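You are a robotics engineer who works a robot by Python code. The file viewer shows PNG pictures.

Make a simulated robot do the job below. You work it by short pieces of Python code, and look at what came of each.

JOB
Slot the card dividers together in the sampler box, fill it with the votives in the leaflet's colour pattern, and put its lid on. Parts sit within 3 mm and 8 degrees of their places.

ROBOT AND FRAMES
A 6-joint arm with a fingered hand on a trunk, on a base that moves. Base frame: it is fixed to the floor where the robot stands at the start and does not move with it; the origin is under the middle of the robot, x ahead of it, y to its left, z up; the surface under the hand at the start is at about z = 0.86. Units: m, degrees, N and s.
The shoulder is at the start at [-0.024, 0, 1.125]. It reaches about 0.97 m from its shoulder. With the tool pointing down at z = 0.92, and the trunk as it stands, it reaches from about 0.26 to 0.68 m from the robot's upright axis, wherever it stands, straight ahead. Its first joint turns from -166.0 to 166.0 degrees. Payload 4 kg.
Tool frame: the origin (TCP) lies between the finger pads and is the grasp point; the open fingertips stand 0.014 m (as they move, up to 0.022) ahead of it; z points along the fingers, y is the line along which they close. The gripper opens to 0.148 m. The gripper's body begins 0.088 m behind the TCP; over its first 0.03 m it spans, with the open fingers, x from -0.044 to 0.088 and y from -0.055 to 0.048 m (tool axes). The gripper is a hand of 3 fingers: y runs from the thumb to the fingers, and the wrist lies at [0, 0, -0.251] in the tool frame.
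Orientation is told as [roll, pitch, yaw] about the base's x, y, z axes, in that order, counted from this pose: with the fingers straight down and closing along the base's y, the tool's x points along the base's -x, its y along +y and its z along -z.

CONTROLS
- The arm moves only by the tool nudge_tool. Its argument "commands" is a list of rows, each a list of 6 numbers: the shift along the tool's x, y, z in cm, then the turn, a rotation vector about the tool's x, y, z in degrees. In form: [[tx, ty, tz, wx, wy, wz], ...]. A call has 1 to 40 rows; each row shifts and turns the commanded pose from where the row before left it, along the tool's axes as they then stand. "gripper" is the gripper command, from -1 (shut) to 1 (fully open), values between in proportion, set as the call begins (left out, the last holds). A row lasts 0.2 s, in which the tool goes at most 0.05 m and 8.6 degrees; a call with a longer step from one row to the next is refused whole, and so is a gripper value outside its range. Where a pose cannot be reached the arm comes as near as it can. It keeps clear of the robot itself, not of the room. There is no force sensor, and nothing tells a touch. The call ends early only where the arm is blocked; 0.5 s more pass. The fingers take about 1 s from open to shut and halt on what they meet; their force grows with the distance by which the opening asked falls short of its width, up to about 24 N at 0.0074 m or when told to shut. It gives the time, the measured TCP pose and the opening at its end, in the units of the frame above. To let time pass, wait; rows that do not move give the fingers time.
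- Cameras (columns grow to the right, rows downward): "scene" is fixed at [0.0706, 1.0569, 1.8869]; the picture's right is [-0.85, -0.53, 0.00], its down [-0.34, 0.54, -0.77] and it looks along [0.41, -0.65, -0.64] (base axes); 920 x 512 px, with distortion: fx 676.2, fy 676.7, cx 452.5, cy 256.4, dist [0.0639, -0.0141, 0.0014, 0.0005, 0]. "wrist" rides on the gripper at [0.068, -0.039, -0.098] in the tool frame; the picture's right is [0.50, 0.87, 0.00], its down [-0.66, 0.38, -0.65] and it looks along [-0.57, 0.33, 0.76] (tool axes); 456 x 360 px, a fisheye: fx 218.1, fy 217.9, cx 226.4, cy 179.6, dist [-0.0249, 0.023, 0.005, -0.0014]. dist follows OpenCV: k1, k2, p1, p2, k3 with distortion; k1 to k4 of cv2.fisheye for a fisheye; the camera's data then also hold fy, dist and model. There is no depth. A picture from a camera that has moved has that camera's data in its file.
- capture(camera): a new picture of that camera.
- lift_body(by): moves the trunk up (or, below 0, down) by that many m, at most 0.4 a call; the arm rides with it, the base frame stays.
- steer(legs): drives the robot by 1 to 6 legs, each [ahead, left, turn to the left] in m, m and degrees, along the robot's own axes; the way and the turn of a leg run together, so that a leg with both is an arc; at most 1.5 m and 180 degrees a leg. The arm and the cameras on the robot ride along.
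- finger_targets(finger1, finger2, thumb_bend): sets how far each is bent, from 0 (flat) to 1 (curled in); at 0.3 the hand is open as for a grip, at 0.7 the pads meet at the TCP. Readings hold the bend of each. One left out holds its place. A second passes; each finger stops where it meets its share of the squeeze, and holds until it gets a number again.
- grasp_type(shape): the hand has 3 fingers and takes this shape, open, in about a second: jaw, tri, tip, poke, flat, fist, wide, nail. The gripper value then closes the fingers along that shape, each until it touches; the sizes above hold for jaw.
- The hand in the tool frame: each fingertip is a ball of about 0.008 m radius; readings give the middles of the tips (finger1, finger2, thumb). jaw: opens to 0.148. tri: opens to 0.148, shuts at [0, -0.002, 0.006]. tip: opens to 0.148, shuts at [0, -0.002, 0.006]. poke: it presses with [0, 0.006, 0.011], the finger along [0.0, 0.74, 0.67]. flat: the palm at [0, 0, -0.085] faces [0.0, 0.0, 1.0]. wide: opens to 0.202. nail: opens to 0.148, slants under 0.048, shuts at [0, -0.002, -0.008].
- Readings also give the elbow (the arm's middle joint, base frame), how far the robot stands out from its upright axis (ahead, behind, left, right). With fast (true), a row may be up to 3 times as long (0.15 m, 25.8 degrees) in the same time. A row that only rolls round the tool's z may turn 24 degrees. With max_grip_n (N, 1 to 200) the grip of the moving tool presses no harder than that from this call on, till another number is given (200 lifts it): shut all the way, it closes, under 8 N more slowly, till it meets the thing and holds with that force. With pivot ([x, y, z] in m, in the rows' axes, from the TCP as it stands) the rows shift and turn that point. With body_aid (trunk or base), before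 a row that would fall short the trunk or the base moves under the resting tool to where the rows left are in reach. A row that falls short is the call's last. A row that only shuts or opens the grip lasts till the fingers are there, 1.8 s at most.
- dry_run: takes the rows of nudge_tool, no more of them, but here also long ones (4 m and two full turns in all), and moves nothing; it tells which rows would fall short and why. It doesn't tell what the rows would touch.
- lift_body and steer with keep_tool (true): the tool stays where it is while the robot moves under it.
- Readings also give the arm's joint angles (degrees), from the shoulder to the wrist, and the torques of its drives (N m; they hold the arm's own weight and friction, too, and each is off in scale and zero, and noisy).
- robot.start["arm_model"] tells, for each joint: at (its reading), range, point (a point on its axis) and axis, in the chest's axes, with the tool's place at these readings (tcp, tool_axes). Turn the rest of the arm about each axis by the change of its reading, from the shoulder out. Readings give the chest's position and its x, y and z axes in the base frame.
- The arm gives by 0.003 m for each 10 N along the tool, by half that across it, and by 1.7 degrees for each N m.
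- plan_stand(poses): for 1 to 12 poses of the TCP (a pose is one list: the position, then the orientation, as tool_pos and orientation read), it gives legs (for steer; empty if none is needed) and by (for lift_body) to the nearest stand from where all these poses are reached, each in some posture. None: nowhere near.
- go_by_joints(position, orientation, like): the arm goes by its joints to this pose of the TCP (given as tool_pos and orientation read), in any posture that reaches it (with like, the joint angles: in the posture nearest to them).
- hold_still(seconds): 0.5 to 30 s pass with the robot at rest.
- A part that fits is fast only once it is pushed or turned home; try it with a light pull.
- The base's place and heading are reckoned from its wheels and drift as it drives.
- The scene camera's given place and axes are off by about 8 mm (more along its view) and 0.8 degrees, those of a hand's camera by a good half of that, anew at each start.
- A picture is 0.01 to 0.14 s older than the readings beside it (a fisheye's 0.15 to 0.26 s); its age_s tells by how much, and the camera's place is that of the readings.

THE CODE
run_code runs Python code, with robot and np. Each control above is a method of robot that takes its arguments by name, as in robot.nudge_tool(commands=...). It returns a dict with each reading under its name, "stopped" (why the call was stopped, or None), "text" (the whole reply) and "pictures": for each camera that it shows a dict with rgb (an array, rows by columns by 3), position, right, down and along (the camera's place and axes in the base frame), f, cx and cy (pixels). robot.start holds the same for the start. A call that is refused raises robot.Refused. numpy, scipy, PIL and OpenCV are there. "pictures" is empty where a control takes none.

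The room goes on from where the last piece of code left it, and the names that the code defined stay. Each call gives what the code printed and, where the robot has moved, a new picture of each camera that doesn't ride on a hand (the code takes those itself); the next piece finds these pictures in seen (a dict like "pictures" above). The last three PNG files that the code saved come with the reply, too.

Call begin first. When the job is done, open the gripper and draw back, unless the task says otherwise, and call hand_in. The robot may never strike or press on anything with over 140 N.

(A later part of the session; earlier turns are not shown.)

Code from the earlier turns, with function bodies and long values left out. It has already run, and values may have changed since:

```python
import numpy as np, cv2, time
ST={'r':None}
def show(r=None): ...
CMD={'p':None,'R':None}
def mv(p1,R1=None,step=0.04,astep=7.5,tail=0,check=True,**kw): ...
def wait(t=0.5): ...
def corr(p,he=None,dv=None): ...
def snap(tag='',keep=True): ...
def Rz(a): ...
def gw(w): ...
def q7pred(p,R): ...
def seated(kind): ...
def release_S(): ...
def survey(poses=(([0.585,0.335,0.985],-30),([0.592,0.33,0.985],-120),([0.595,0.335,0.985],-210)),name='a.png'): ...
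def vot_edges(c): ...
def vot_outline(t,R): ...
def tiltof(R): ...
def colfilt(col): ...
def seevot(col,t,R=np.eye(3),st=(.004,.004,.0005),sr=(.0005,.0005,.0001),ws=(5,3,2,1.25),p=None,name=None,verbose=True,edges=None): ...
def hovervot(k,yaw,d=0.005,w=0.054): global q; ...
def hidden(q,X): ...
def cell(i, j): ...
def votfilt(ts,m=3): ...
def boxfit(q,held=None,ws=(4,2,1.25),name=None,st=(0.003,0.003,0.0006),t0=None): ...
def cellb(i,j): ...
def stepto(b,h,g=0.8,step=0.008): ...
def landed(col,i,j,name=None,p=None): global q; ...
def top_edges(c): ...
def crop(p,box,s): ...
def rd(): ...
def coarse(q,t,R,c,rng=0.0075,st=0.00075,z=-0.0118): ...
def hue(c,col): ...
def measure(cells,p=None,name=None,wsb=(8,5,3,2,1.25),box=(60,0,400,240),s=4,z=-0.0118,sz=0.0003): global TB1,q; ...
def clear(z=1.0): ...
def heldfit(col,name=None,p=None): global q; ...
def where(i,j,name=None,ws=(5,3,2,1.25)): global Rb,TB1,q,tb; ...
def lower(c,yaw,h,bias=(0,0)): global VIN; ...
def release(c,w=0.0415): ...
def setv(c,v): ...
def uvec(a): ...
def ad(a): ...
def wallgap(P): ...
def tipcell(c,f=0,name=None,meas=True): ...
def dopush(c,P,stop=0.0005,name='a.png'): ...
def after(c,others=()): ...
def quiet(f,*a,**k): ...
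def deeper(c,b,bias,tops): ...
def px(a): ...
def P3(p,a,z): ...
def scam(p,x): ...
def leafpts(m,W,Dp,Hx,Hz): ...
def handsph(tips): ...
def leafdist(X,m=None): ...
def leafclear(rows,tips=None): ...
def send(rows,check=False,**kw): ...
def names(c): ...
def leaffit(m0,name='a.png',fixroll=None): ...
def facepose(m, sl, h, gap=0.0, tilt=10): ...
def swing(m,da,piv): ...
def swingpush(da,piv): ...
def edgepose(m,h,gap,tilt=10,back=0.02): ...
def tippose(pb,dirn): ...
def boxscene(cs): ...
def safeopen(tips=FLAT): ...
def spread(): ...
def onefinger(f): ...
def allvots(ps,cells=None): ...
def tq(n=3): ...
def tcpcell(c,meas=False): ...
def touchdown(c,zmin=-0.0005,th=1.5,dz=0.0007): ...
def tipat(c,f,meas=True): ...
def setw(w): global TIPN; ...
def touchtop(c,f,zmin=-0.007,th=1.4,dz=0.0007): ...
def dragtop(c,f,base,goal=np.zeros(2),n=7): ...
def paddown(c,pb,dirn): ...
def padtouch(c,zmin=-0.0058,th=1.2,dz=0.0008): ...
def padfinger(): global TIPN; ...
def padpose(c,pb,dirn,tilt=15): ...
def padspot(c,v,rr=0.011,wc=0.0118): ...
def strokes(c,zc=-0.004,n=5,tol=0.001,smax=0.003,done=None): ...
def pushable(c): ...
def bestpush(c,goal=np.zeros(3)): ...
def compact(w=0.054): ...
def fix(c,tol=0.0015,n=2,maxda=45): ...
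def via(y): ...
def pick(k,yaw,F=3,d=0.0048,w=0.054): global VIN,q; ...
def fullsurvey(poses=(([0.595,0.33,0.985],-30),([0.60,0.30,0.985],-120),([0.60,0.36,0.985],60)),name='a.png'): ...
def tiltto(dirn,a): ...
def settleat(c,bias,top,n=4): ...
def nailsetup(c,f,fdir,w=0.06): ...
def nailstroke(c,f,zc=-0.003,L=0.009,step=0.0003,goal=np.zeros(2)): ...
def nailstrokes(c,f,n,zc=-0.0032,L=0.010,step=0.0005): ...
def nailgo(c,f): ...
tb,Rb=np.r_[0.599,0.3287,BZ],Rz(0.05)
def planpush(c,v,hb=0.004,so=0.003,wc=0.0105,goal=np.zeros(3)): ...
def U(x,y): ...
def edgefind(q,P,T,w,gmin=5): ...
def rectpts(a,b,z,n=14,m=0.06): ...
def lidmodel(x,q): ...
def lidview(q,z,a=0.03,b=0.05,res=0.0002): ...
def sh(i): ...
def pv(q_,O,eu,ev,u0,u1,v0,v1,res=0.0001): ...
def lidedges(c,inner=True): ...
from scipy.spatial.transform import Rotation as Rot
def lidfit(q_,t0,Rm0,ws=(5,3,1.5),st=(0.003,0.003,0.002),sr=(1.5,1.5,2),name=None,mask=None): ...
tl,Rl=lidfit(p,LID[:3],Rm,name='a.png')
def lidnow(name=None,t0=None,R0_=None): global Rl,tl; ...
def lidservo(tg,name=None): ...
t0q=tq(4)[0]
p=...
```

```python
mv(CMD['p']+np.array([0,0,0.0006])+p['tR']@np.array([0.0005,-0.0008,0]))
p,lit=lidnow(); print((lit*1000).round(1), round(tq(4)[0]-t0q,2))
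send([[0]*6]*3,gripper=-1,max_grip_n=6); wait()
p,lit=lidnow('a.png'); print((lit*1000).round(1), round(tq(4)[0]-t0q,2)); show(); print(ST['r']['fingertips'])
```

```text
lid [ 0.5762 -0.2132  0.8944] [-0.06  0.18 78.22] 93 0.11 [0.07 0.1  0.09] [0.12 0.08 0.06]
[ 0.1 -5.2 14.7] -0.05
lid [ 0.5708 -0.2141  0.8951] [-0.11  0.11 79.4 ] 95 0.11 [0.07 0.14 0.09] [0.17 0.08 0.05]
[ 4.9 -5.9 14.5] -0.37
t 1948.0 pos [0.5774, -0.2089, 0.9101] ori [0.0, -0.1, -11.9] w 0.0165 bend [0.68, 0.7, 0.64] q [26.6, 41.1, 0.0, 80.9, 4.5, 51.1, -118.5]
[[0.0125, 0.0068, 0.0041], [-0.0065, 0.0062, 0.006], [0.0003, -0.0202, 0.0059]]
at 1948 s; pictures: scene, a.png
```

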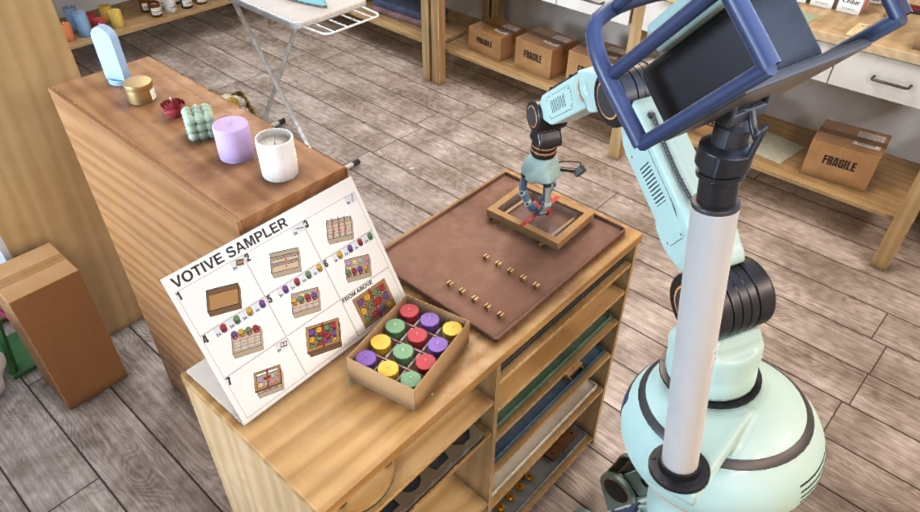

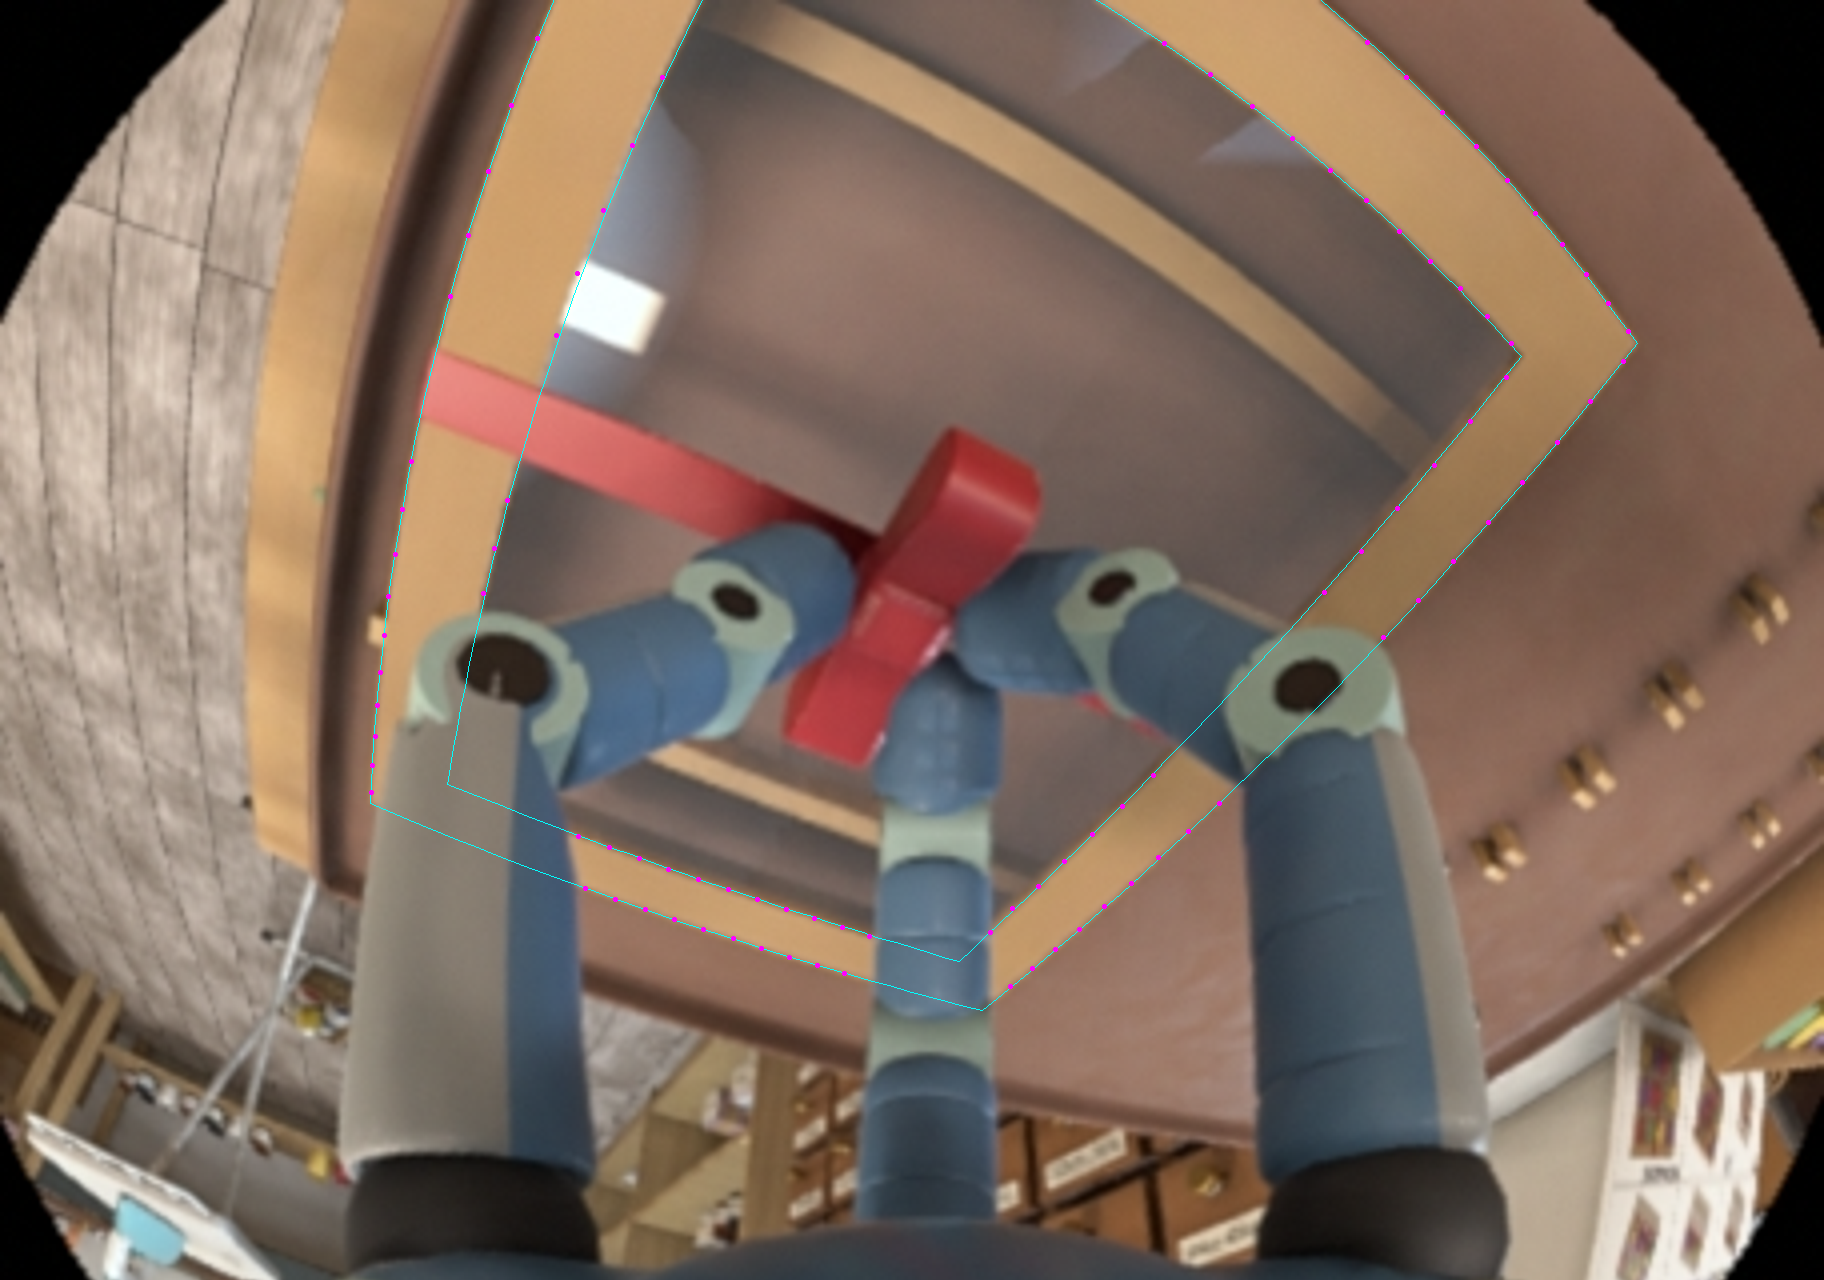

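```python
def heldlid(name=None):
    global LIT,LRT,tl,Rl
    wait(); p=corr(snap('L'))
    tl,Rl=lidfit(p,p['tp']+p['tR']@LIT,p['tR']@LRT,name=name,ws=(6,3,1.5),sr=(3,3,3))
    LIT=p['tR'].T@(tl-p['tp']); LRT=p['tR'].T@Rl
    print('   held',(LIT*1000).round(1),'rel rot',np.degrees(Rot.from_matrix(LRT@LRT0.T).as_rotvec()).round(2),'w',ST['r']['gripper_width'],ST['r']['bend'])
    return p
LIT=lit.copy(); LRT=p['tR'].T@Rl; LRT0=LRT.copy()
for dz in (0.003,0.005):
    mv(CMD['p']+[0,0,dz],step=0.003); p=heldlid('a.png')
print(round(tq(4)[0]-t0q,2))
robot.hold_still(seconds=3); p=heldlid('a.png'); print(ST['r']['fingertips'])
```

```text
lid [ 0.5718 -0.2161  0.8982] [-0.85 -0.98 81.54] 95 0.14 [0.08 0.12 0.09] [0.15 0.08 0.05]
   held [ 4.9 -7.  15. ] rel rot [-1.06 -0.7  -2.12] w 0.0163 [0.68, 0.7, 0.64]
lid [ 0.572  -0.2158  0.9033] [-0.92 -0.89 81.55] 94 0.14 [0.07 0.13 0.09] [0.15 0.08 0.06]
   held [ 5. -7. 15.] rel rot [-1.03 -0.76 -2.08] w 0.0163 [0.68, 0.7, 0.64]
-0.64
lid [ 0.5723 -0.2158  0.9032] [-2.09 -0.42 81.36] 94 0.15 [0.08 0.13 0.1 ] [0.15 0.08 0.05]
   held [ 4.8 -7.  15. ] rel rot [-0.61 -1.95 -1.88] w 0.0165 [0.67, 0.7, 0.64]
[[0.0125, 0.0068, 0.0041], [-0.0054, 0.0063, 0.0063], [-0.0002, -0.0212, 0.0072]]
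at 1955 s; pictures: scene, a.png
```

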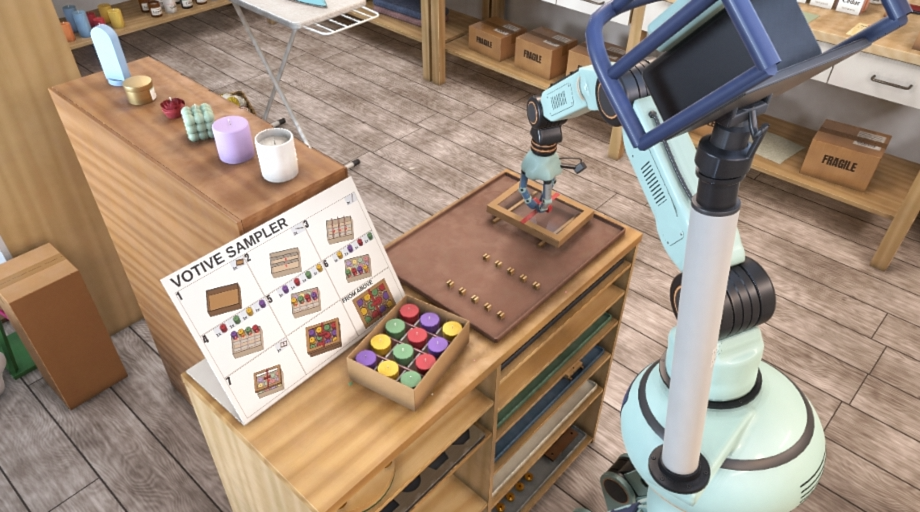

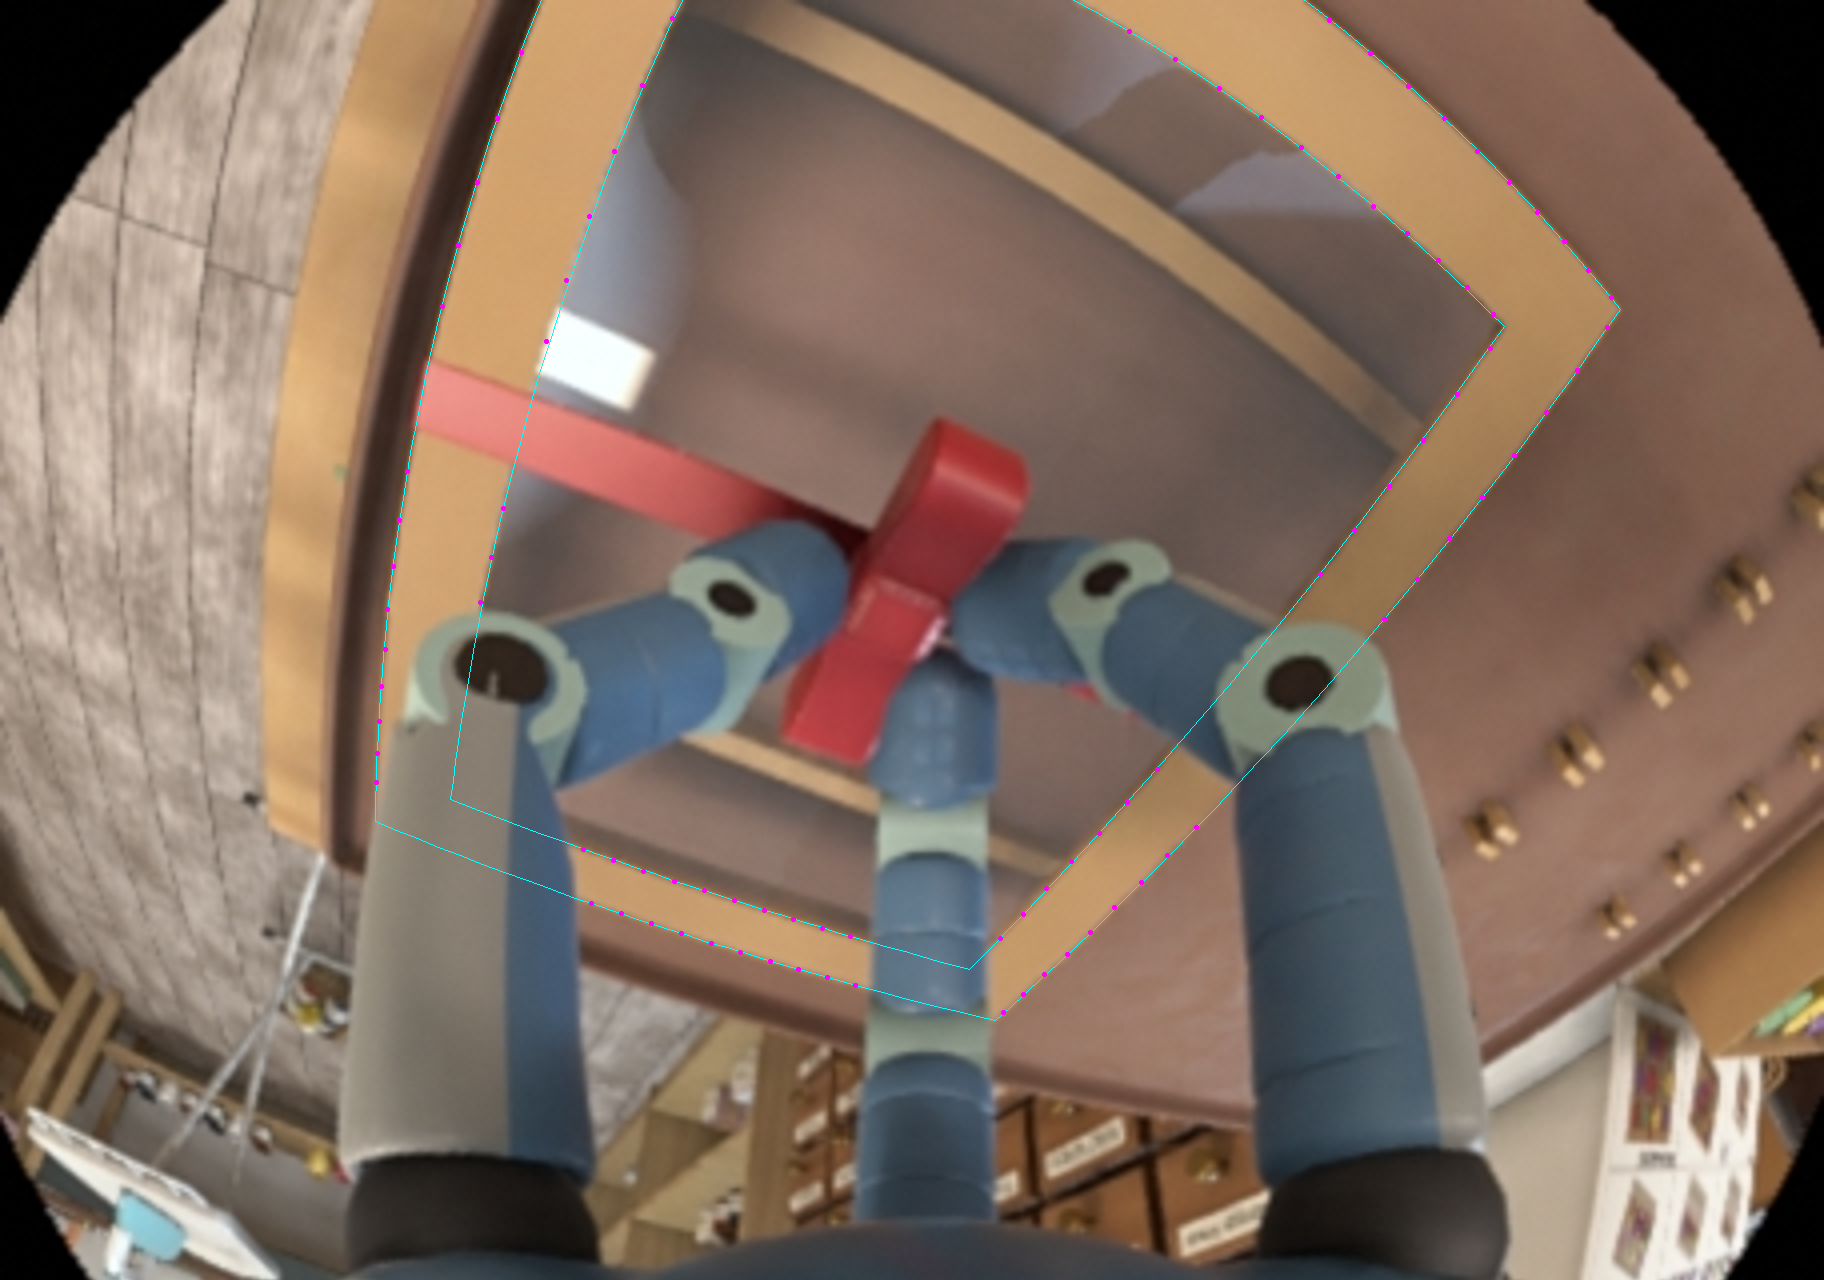

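```python
for k in range(4):
    robot.hold_still(seconds=2); p=heldlid(); print(ST['r']['fingertips'])
```

```text
lid [ 0.5723 -0.2158  0.9032] [-2.11 -0.43 81.34] 92 0.16 [0.08 0.13 0.09] [0.15 0.08 0.06]
   held [ 4.8 -7.  15. ] rel rot [-0.61 -1.97 -1.87] w 0.0165 [0.67, 0.7, 0.64]
[[0.0125, 0.0068, 0.0041], [-0.0054, 0.0063, 0.0063], [-0.0002, -0.0212, 0.0072]]
lid [ 0.5721 -0.2158  0.9033] [-1.5  -0.87 81.73] 95 0.15 [0.08 0.13 0.09] [0.15 0.08 0.06]
   held [ 4.9 -7.  14.9] rel rot [-1.04 -1.34 -2.25] w 0.0167 [0.67, 0.7, 0.64]
[[0.0122, 0.0063, 0.0044], [-0.0054, 0.0063, 0.0063], [-0.0002, -0.0212, 0.0072]]
lid [ 0.5721 -0.2157  0.9033] [-1.5  -0.84 81.72] 95 0.13 [0.08 0.12 0.08] [0.15 0.07 0.05]
   held [ 4.9 -7.  14.9] rel rot [-1.01 -1.34 -2.25] w 0.0167 [0.67, 0.7, 0.64]
[[0.0122, 0.0063, 0.0044], [-0.0054, 0.0063, 0.0063], [-0.0002, -0.0212, 0.0072]]
lid [ 0.5721 -0.2157  0.9033] [-1.49 -0.83 81.72] 95 0.13 [0.08 0.13 0.08] [0.15 0.07 0.05]
   held [ 4.9 -7.  14.9] rel rot [-1.   -1.33 -2.24] w 0.0167 [0.67, 0.7, 0.64]
[[0.0122, 0.0063, 0.0044], [-0.0054, 0.0063, 0.0063], [-0.0002, -0.0212, 0.0072]]
at 1965 s; pictures: scene
```

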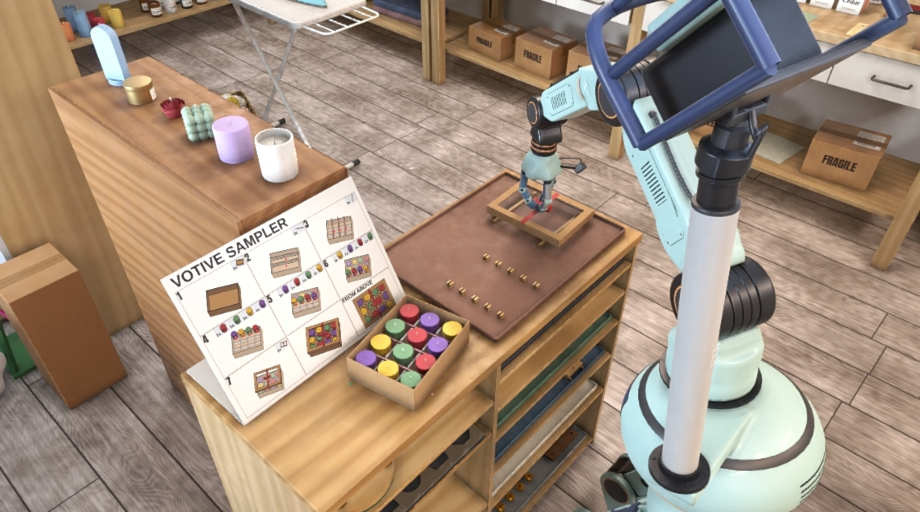

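```python
mv(CMD['p']+[0,0,-0.005],step=0.003); p=heldlid()
mv(CMD['p']+[0,0,-(tl[2]-0.8953)],step=0.002); p=heldlid(); print(round(tq(4)[0]-t0q,2))
send([[0]*6]*4,gripper=gw(0.032),max_grip_n=24); wait()
p,lit=lidnow(); print((lit*1000).round(1)); show()
for z in (0.0155,0.0152): 
    p,lit=lidnow()
    d=p['tR']@(lit-np.array([0,-0.0045,z]))
    ya=np.degrees(np.arctan2(Rl[1,0],Rl[0,0])); ty=np.degrees(np.arctan2(p['tR'][1,1],p['tR'][0,1])); dy=(ya-ty+90)%180-90
    if np.linalg.norm(d)>0.0008 or abs(dy)>0.4: mv(CMD['p']+d, Rz(dy)@CMD['R'])
p,lit=lidnow('a.png'); print((lit*1000).round(1), round(tq(4)[0]-t0q,2), ST['r']['fingertips'])
```

```text
lid [ 0.5717 -0.2161  0.898 ] [-1.34 -0.93 81.73] 96 0.13 [0.08 0.11 0.09] [0.15 0.07 0.05]
   held [ 4.9 -7.  14.9] rel rot [-1.06 -1.2  -2.29] w 0.0167 [0.67, 0.7, 0.64]
lid [ 0.5723 -0.2167  0.8955] [-0.56  0.08 81.43] 93 0.13 [0.07 0.11 0.08] [0.14 0.07 0.05]
   held [ 5.  -7.  14.9] rel rot [-0.03 -0.5  -2.01] w 0.0167 [0.67, 0.7, 0.64]
-0.37
lid [ 0.5718 -0.2169  0.8948] [ 0.03  0.15 81.15] 95 0.13 [0.07 0.1  0.08] [0.13 0.07 0.05]
[ 4.5 -7.6 14.9]
t 1972.0 pos [0.5783, -0.21, 0.9099] ori [0.0, -0.1, -11.9] w 0.0319 bend [0.62, 0.61, 0.62] q [26.7, 41.3, 0.0, 80.6, 4.6, 51.3, -118.6]
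lid [ 0.5718 -0.217   0.8948] [ 0.03  0.12 81.16] 94 0.14 [0.07 0.1  0.09] [0.12 0.07 0.05]
lid [ 0.5727 -0.2166  0.8948] [-0.06  0.08 81.2 ] 94 0.14 [0.07 0.1  0.1 ] [0.14 0.08 0.05]
lid [ 0.5726 -0.2167  0.8948] [-0.01  0.07 81.21] 94 0.14 [0.07 0.1  0.11] [0.15 0.08 0.05]
[-0.1 -4.4 15.4] 0.04 [[0.0216, 0.0113, 0.006], [-0.0213, 0.0137, 0.0062], [-0.0001, -0.0243, 0.0059]]
at 1976 s; pictures: scene, a.png
```

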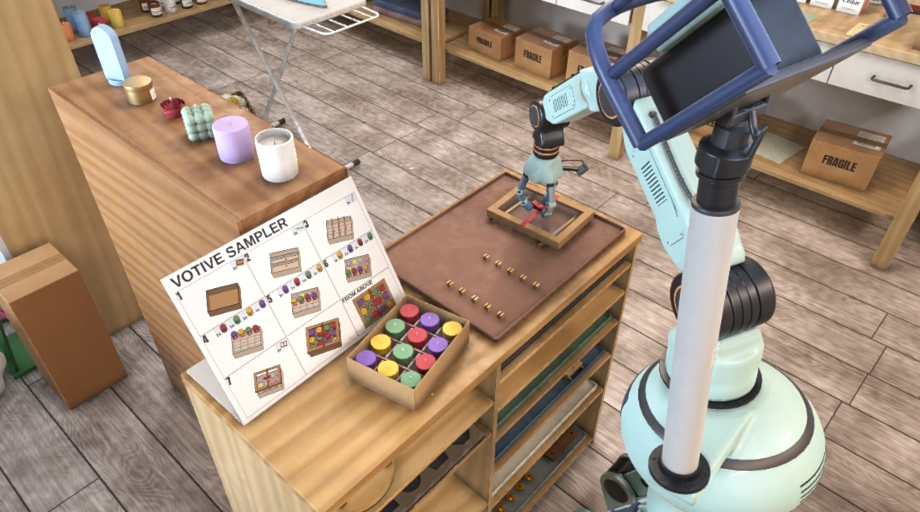

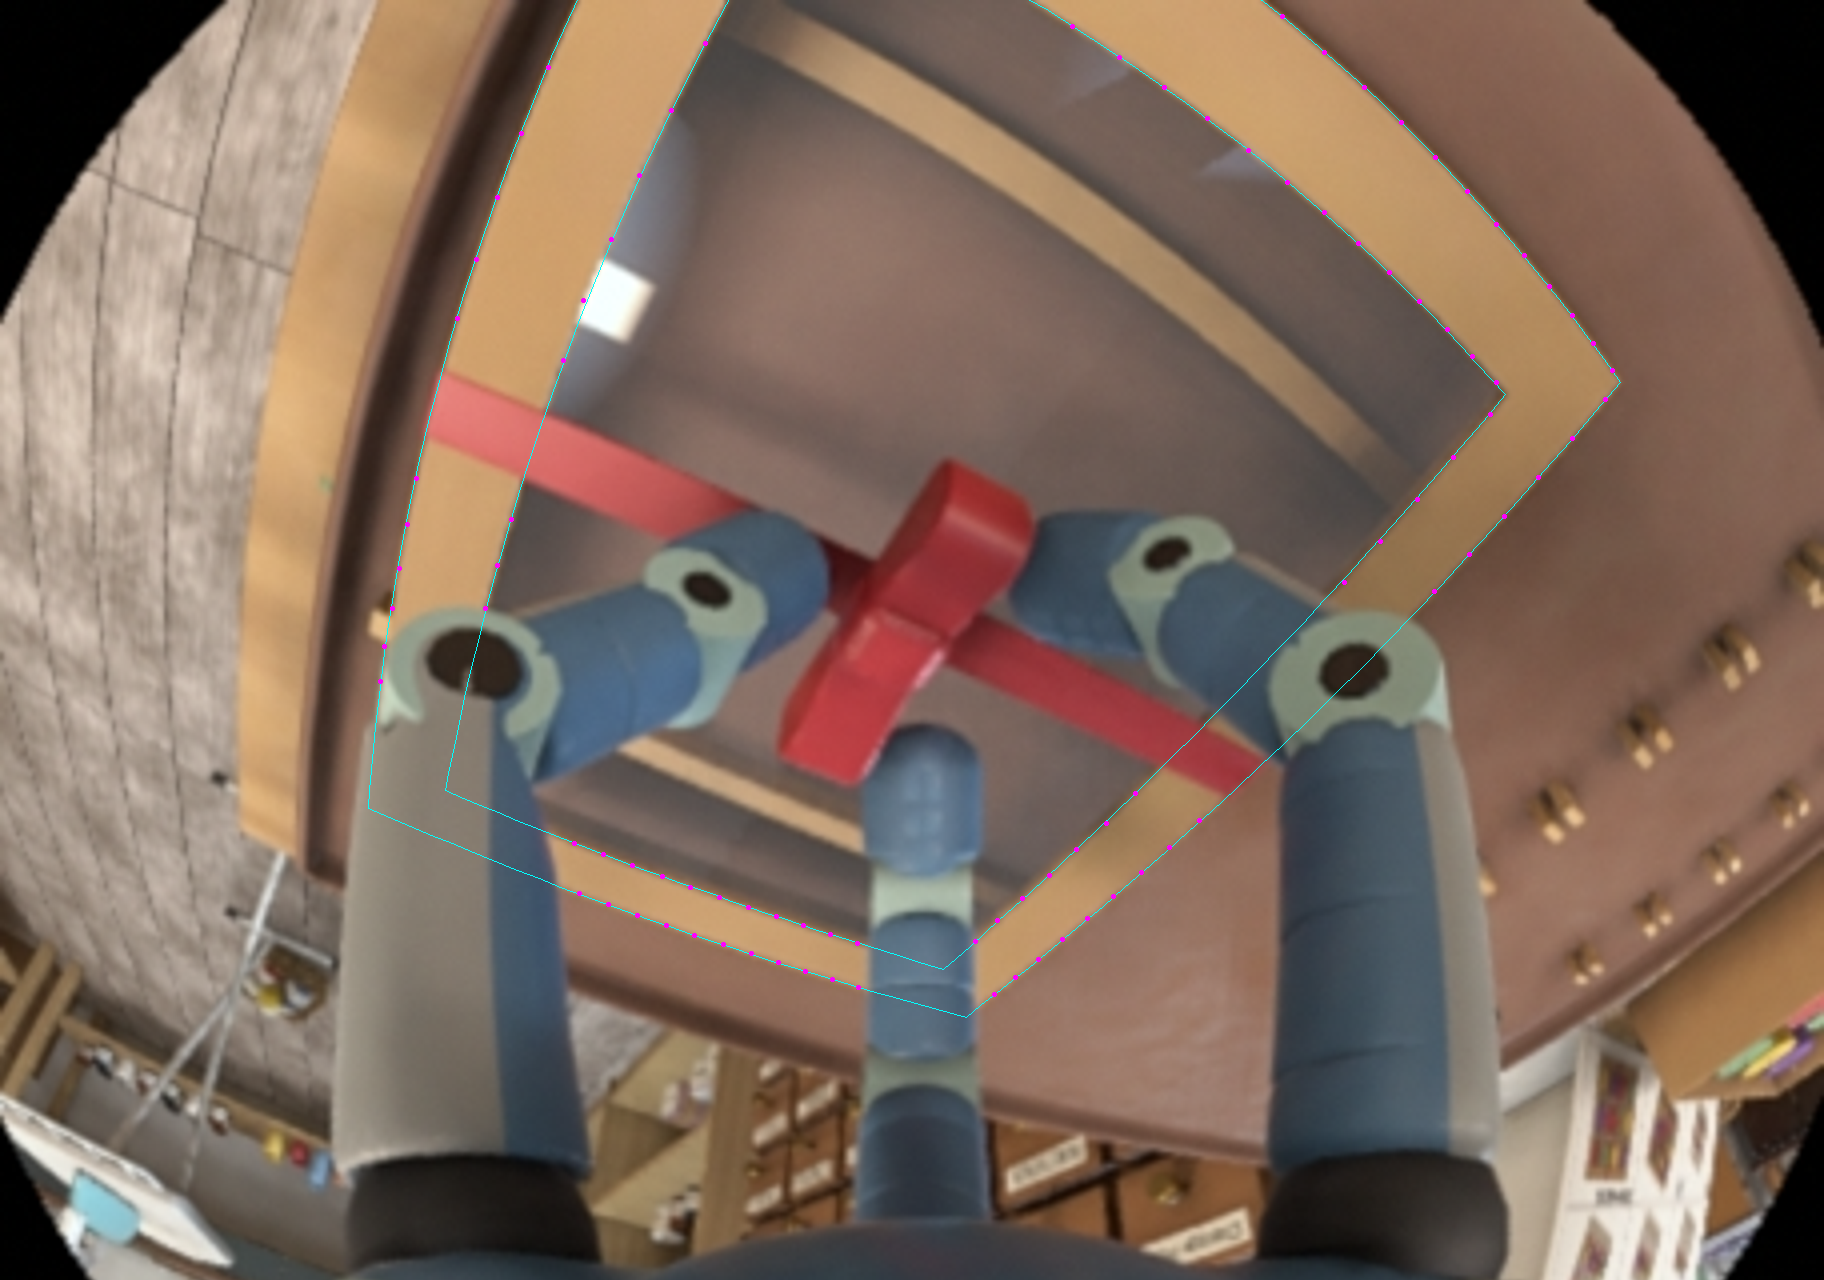

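```python
LIT=lit.copy(); LRT=p['tR'].T@Rl; LRT0=LRT.copy()
for w in (0.0235,0.017):
    send([[0]*6]*4,gripper=gw(w)); p=heldlid(); print(ST['r']['fingertips'])
for dz in (0.003,0.005):
    mv(CMD['p']+[0,0,dz],step=0.003); p=heldlid()
for k in range(4):
    robot.hold_still(seconds=2); p=heldlid('a.png' if k==3 else None)
print(ST['r']['fingertips'])
```

```text
lid [ 0.5727 -0.2168  0.8949] [-0.05  0.08 81.09] 97 0.15 [0.07 0.12 0.11] [0.17 0.08 0.05]
   held [-0.1 -4.4 15.7] rel rot [0.01 0.01 0.11] w 0.0236 [0.64, 0.64, 0.64]
[[0.0165, 0.0105, 0.0055], [-0.0165, 0.0101, 0.0045], [0.0002, -0.0201, 0.0059]]
lid [ 0.5728 -0.2171  0.8962] [-0.06 -0.83 81.04] 97 0.12 [0.06 0.09 0.08] [0.12 0.07 0.04]
   held [-0.3 -4.7 14.6] rel rot [-0.99  0.    0.17] w 0.0211 [0.69, 0.69, 0.64]
[[0.0101, 0.0069, 0.0034], [-0.0092, 0.0078, 0.003], [-0.0002, -0.0175, 0.0044]]
lid [ 0.5718 -0.2169  0.8989] [-0.56 -1.96 81.1 ] 98 0.12 [0.06 0.1  0.08] [0.13 0.06 0.05]
   held [-0.4 -4.9 15.1] rel rot [-2.03 -0.59  0.14] w 0.0204 [0.69, 0.68, 0.64]
lid [ 0.5718 -0.2168  0.9054] [ 0.01 -2.46 80.98] 98 0.13 [0.06 0.1  0.08] [0.12 0.07 0.04]
   held [-0.2 -5.2 15. ] rel rot [-2.53  0.07  0.26] w 0.021 [0.69, 0.69, 0.64]
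lid [ 0.5718 -0.2169  0.9055] [-0.21 -1.72 80.91] 98 0.12 [0.07 0.1  0.08] [0.13 0.07 0.05]
   held [-0.3 -5.2 14.9] rel rot [-1.78 -0.15  0.32] w 0.0217 [0.69, 0.69, 0.64]
lid [ 0.5717 -0.2169  0.9055] [-0.17 -1.72 80.91] 98 0.11 [0.06 0.1  0.08] [0.13 0.07 0.05]
   held [-0.3 -5.2 14.9] rel rot [-1.79 -0.17  0.33] w 0.0217 [0.69, 0.69, 0.64]
lid [ 0.5718 -0.2169  0.9055] [-0.22 -1.71 80.91] 98 0.12 [0.06 0.1  0.09] [0.13 0.07 0.05]
   held [-0.3 -5.2 14.9] rel rot [-1.78 -0.16  0.32] w 0.0217 [0.69, 0.69, 0.64]
lid [ 0.5718 -0.2169  0.9055] [-0.22 -1.71 80.91] 98 0.13 [0.06 0.1  0.09] [0.13 0.07 0.05]
   held [-0.3 -5.2 14.9] rel rot [-1.78 -0.16  0.32] w 0.0217 [0.69, 0.69, 0.64]
[[0.0104, 0.0071, 0.0044], [-0.0115, 0.0069, 0.0029], [0.001, -0.0195, 0.0067]]
at 1992 s; pictures: scene, a.png
```

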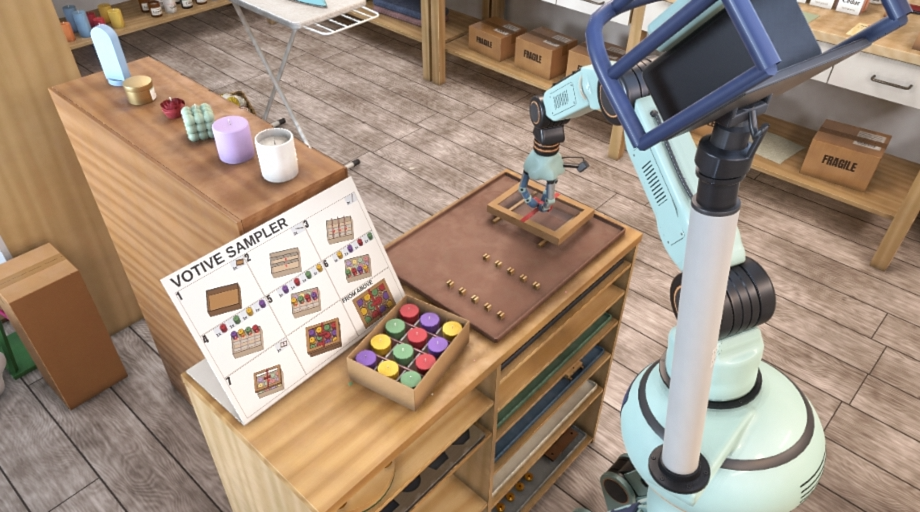

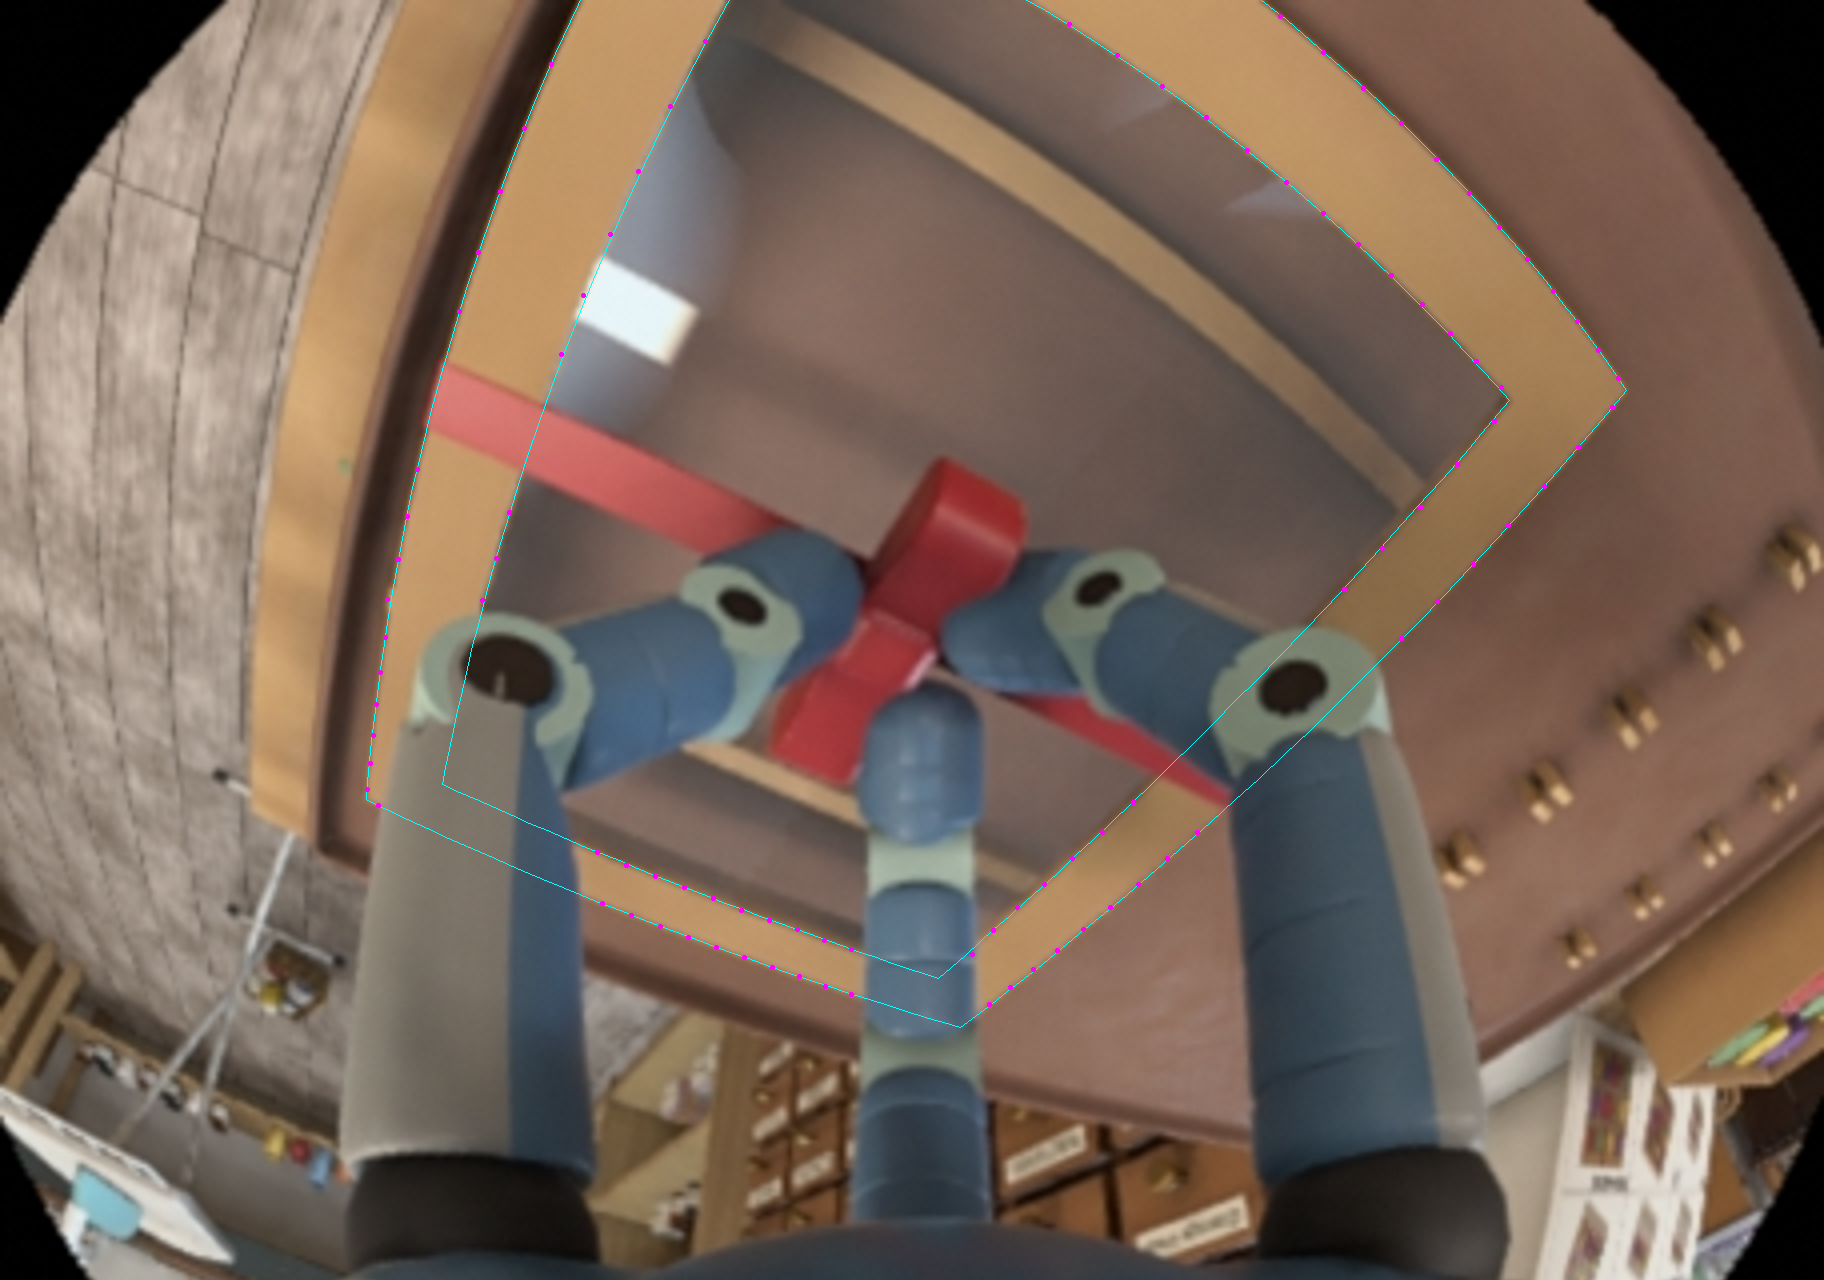

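```python
mv(CMD['p']+[0,0,0.075],step=0.012); p=heldlid()
def tool_for(t_lid,R_lid):
    Rt=R_lid@LRT.T; return t_lid-Rt@LIT,Rt
pt,Rt=tool_for(np.array([0.58,-0.08,0.98]),np.eye(3))
print(pt,Rt.round(3),q7pred(pt,Rt))
mv(pt,Rt,step=0.012,astep=4); p=heldlid('a.png'); show()
```

```text
lid [ 0.5701 -0.2176  0.9788] [-0.17 -1.62 80.93] 91 0.17 [0.07 0.12 0.11] [0.17 0.08 0.05]
   held [-0.3 -5.1 14.8] rel rot [-1.69 -0.18  0.31] w 0.0217 [0.69, 0.69, 0.64]
[ 0.5855 -0.0797  0.9947] [[-0.003  1.    -0.027]
 [ 1.     0.003  0.002]
 [ 0.002 -0.027 -1.   ]] -25.90133795963726
lid [ 0.5779 -0.077   0.9765] [-0.57  0.03 -0.23] 96 0.15 [0.15 0.1  0.11] [0.06 0.21 0.05]
   held [-0.2 -4.8 14.9] rel rot [-1.24 -0.92  0.31] w 0.021 [0.69, 0.69, 0.64]
t 1999.5 pos [0.5833, -0.0764, 0.9913] ori [-1.1, 0.3, -90.1] w 0.021 bend [0.69, 0.69, 0.64] q [14.9, 25.8, 0.0, 93.5, 2.2, 54.5, -27.2]
at 1999 s; pictures: scene, a.png
```

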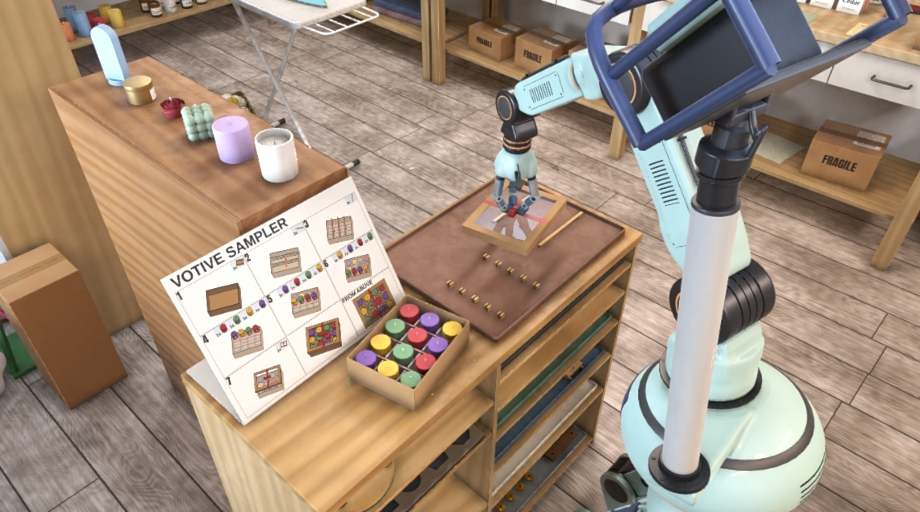

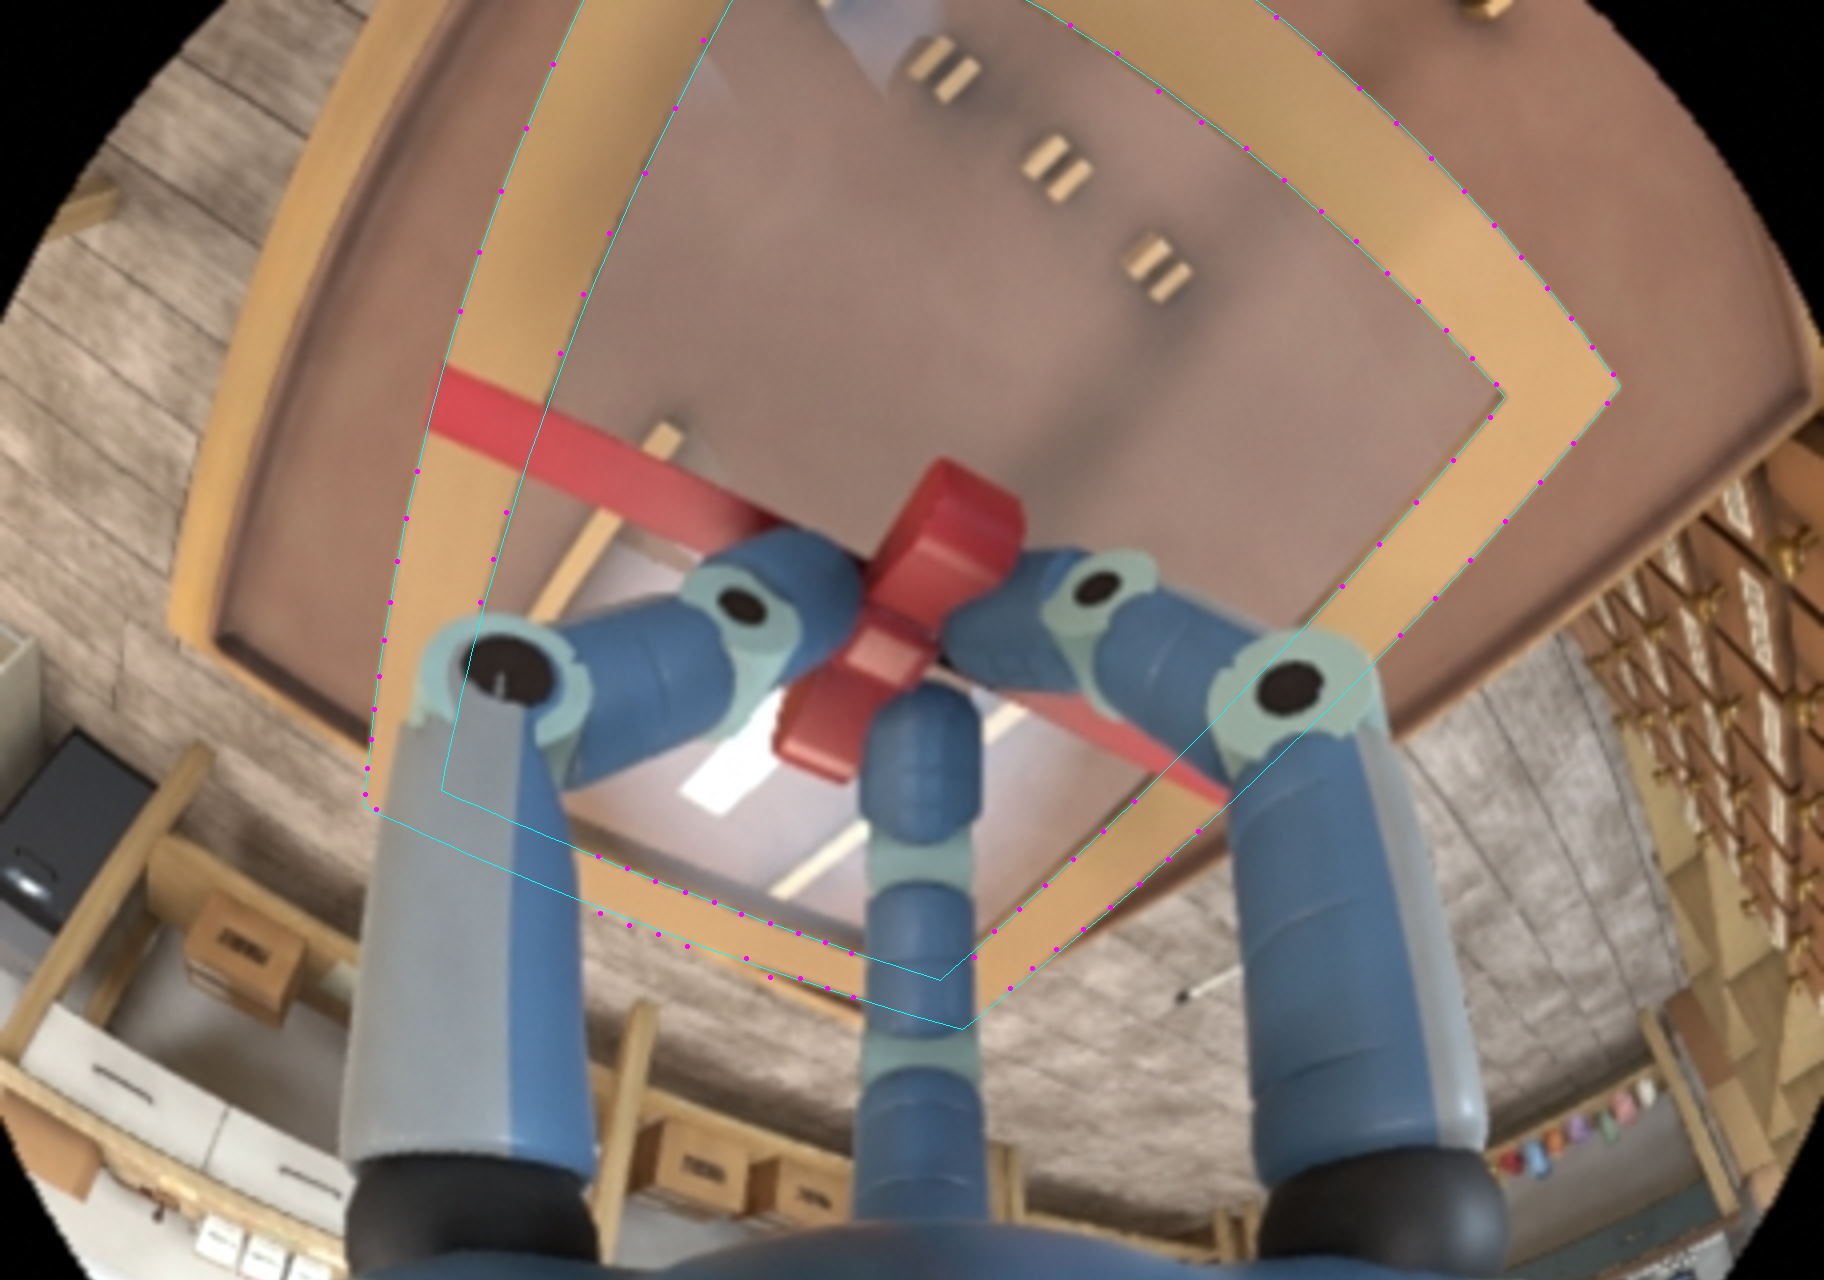

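```python
def lidto(t_lid,R_lid,p,step=0.012,astep=3):
    pt,Rt=tool_for(np.array(t_lid),R_lid)
    dR=Rt@p['tR'].T
    mv(CMD['p']+(pt-p['tp']),dR@CMD['R'],step=step,astep=astep)
lidto([0.575,0.12,0.98],np.eye(3),p,step=0.015); p=heldlid()
lidto([tb[0]-0.003,tb[1],0.975],np.eye(3),p,step=0.015); p=heldlid('a.png'); show()
```

```text
lid [0.5752 0.1212 0.9792] [-0.13 -0.1  -0.15] 96 0.15 [0.12 0.08 0.09] [0.07 0.16 0.05]
   held [-0.2 -5.1 15.1] rel rot [-1.54 -0.88  0.27] w 0.021 [0.69, 0.69, 0.64]
lid [0.5952 0.3285 0.9776] [-0.3  -0.06  0.25] 89 0.17 [0.14 0.07 0.11] [0.06 0.19 0.06]
   held [-0.4 -5.1 15.1] rel rot [-1.71 -1.28  0.28] w 0.0212 [0.69, 0.69, 0.64]
t 2007.1 pos [0.6011, 0.3293, 0.993] ori [-1.5, 0.9, -89.6] w 0.0212 bend [0.69, 0.69, 0.64] q [-31.0, 26.1, 0.0, 94.3, -3.1, 54.3, 21.1]
at 2007 s; pictures: scene, a.png
```

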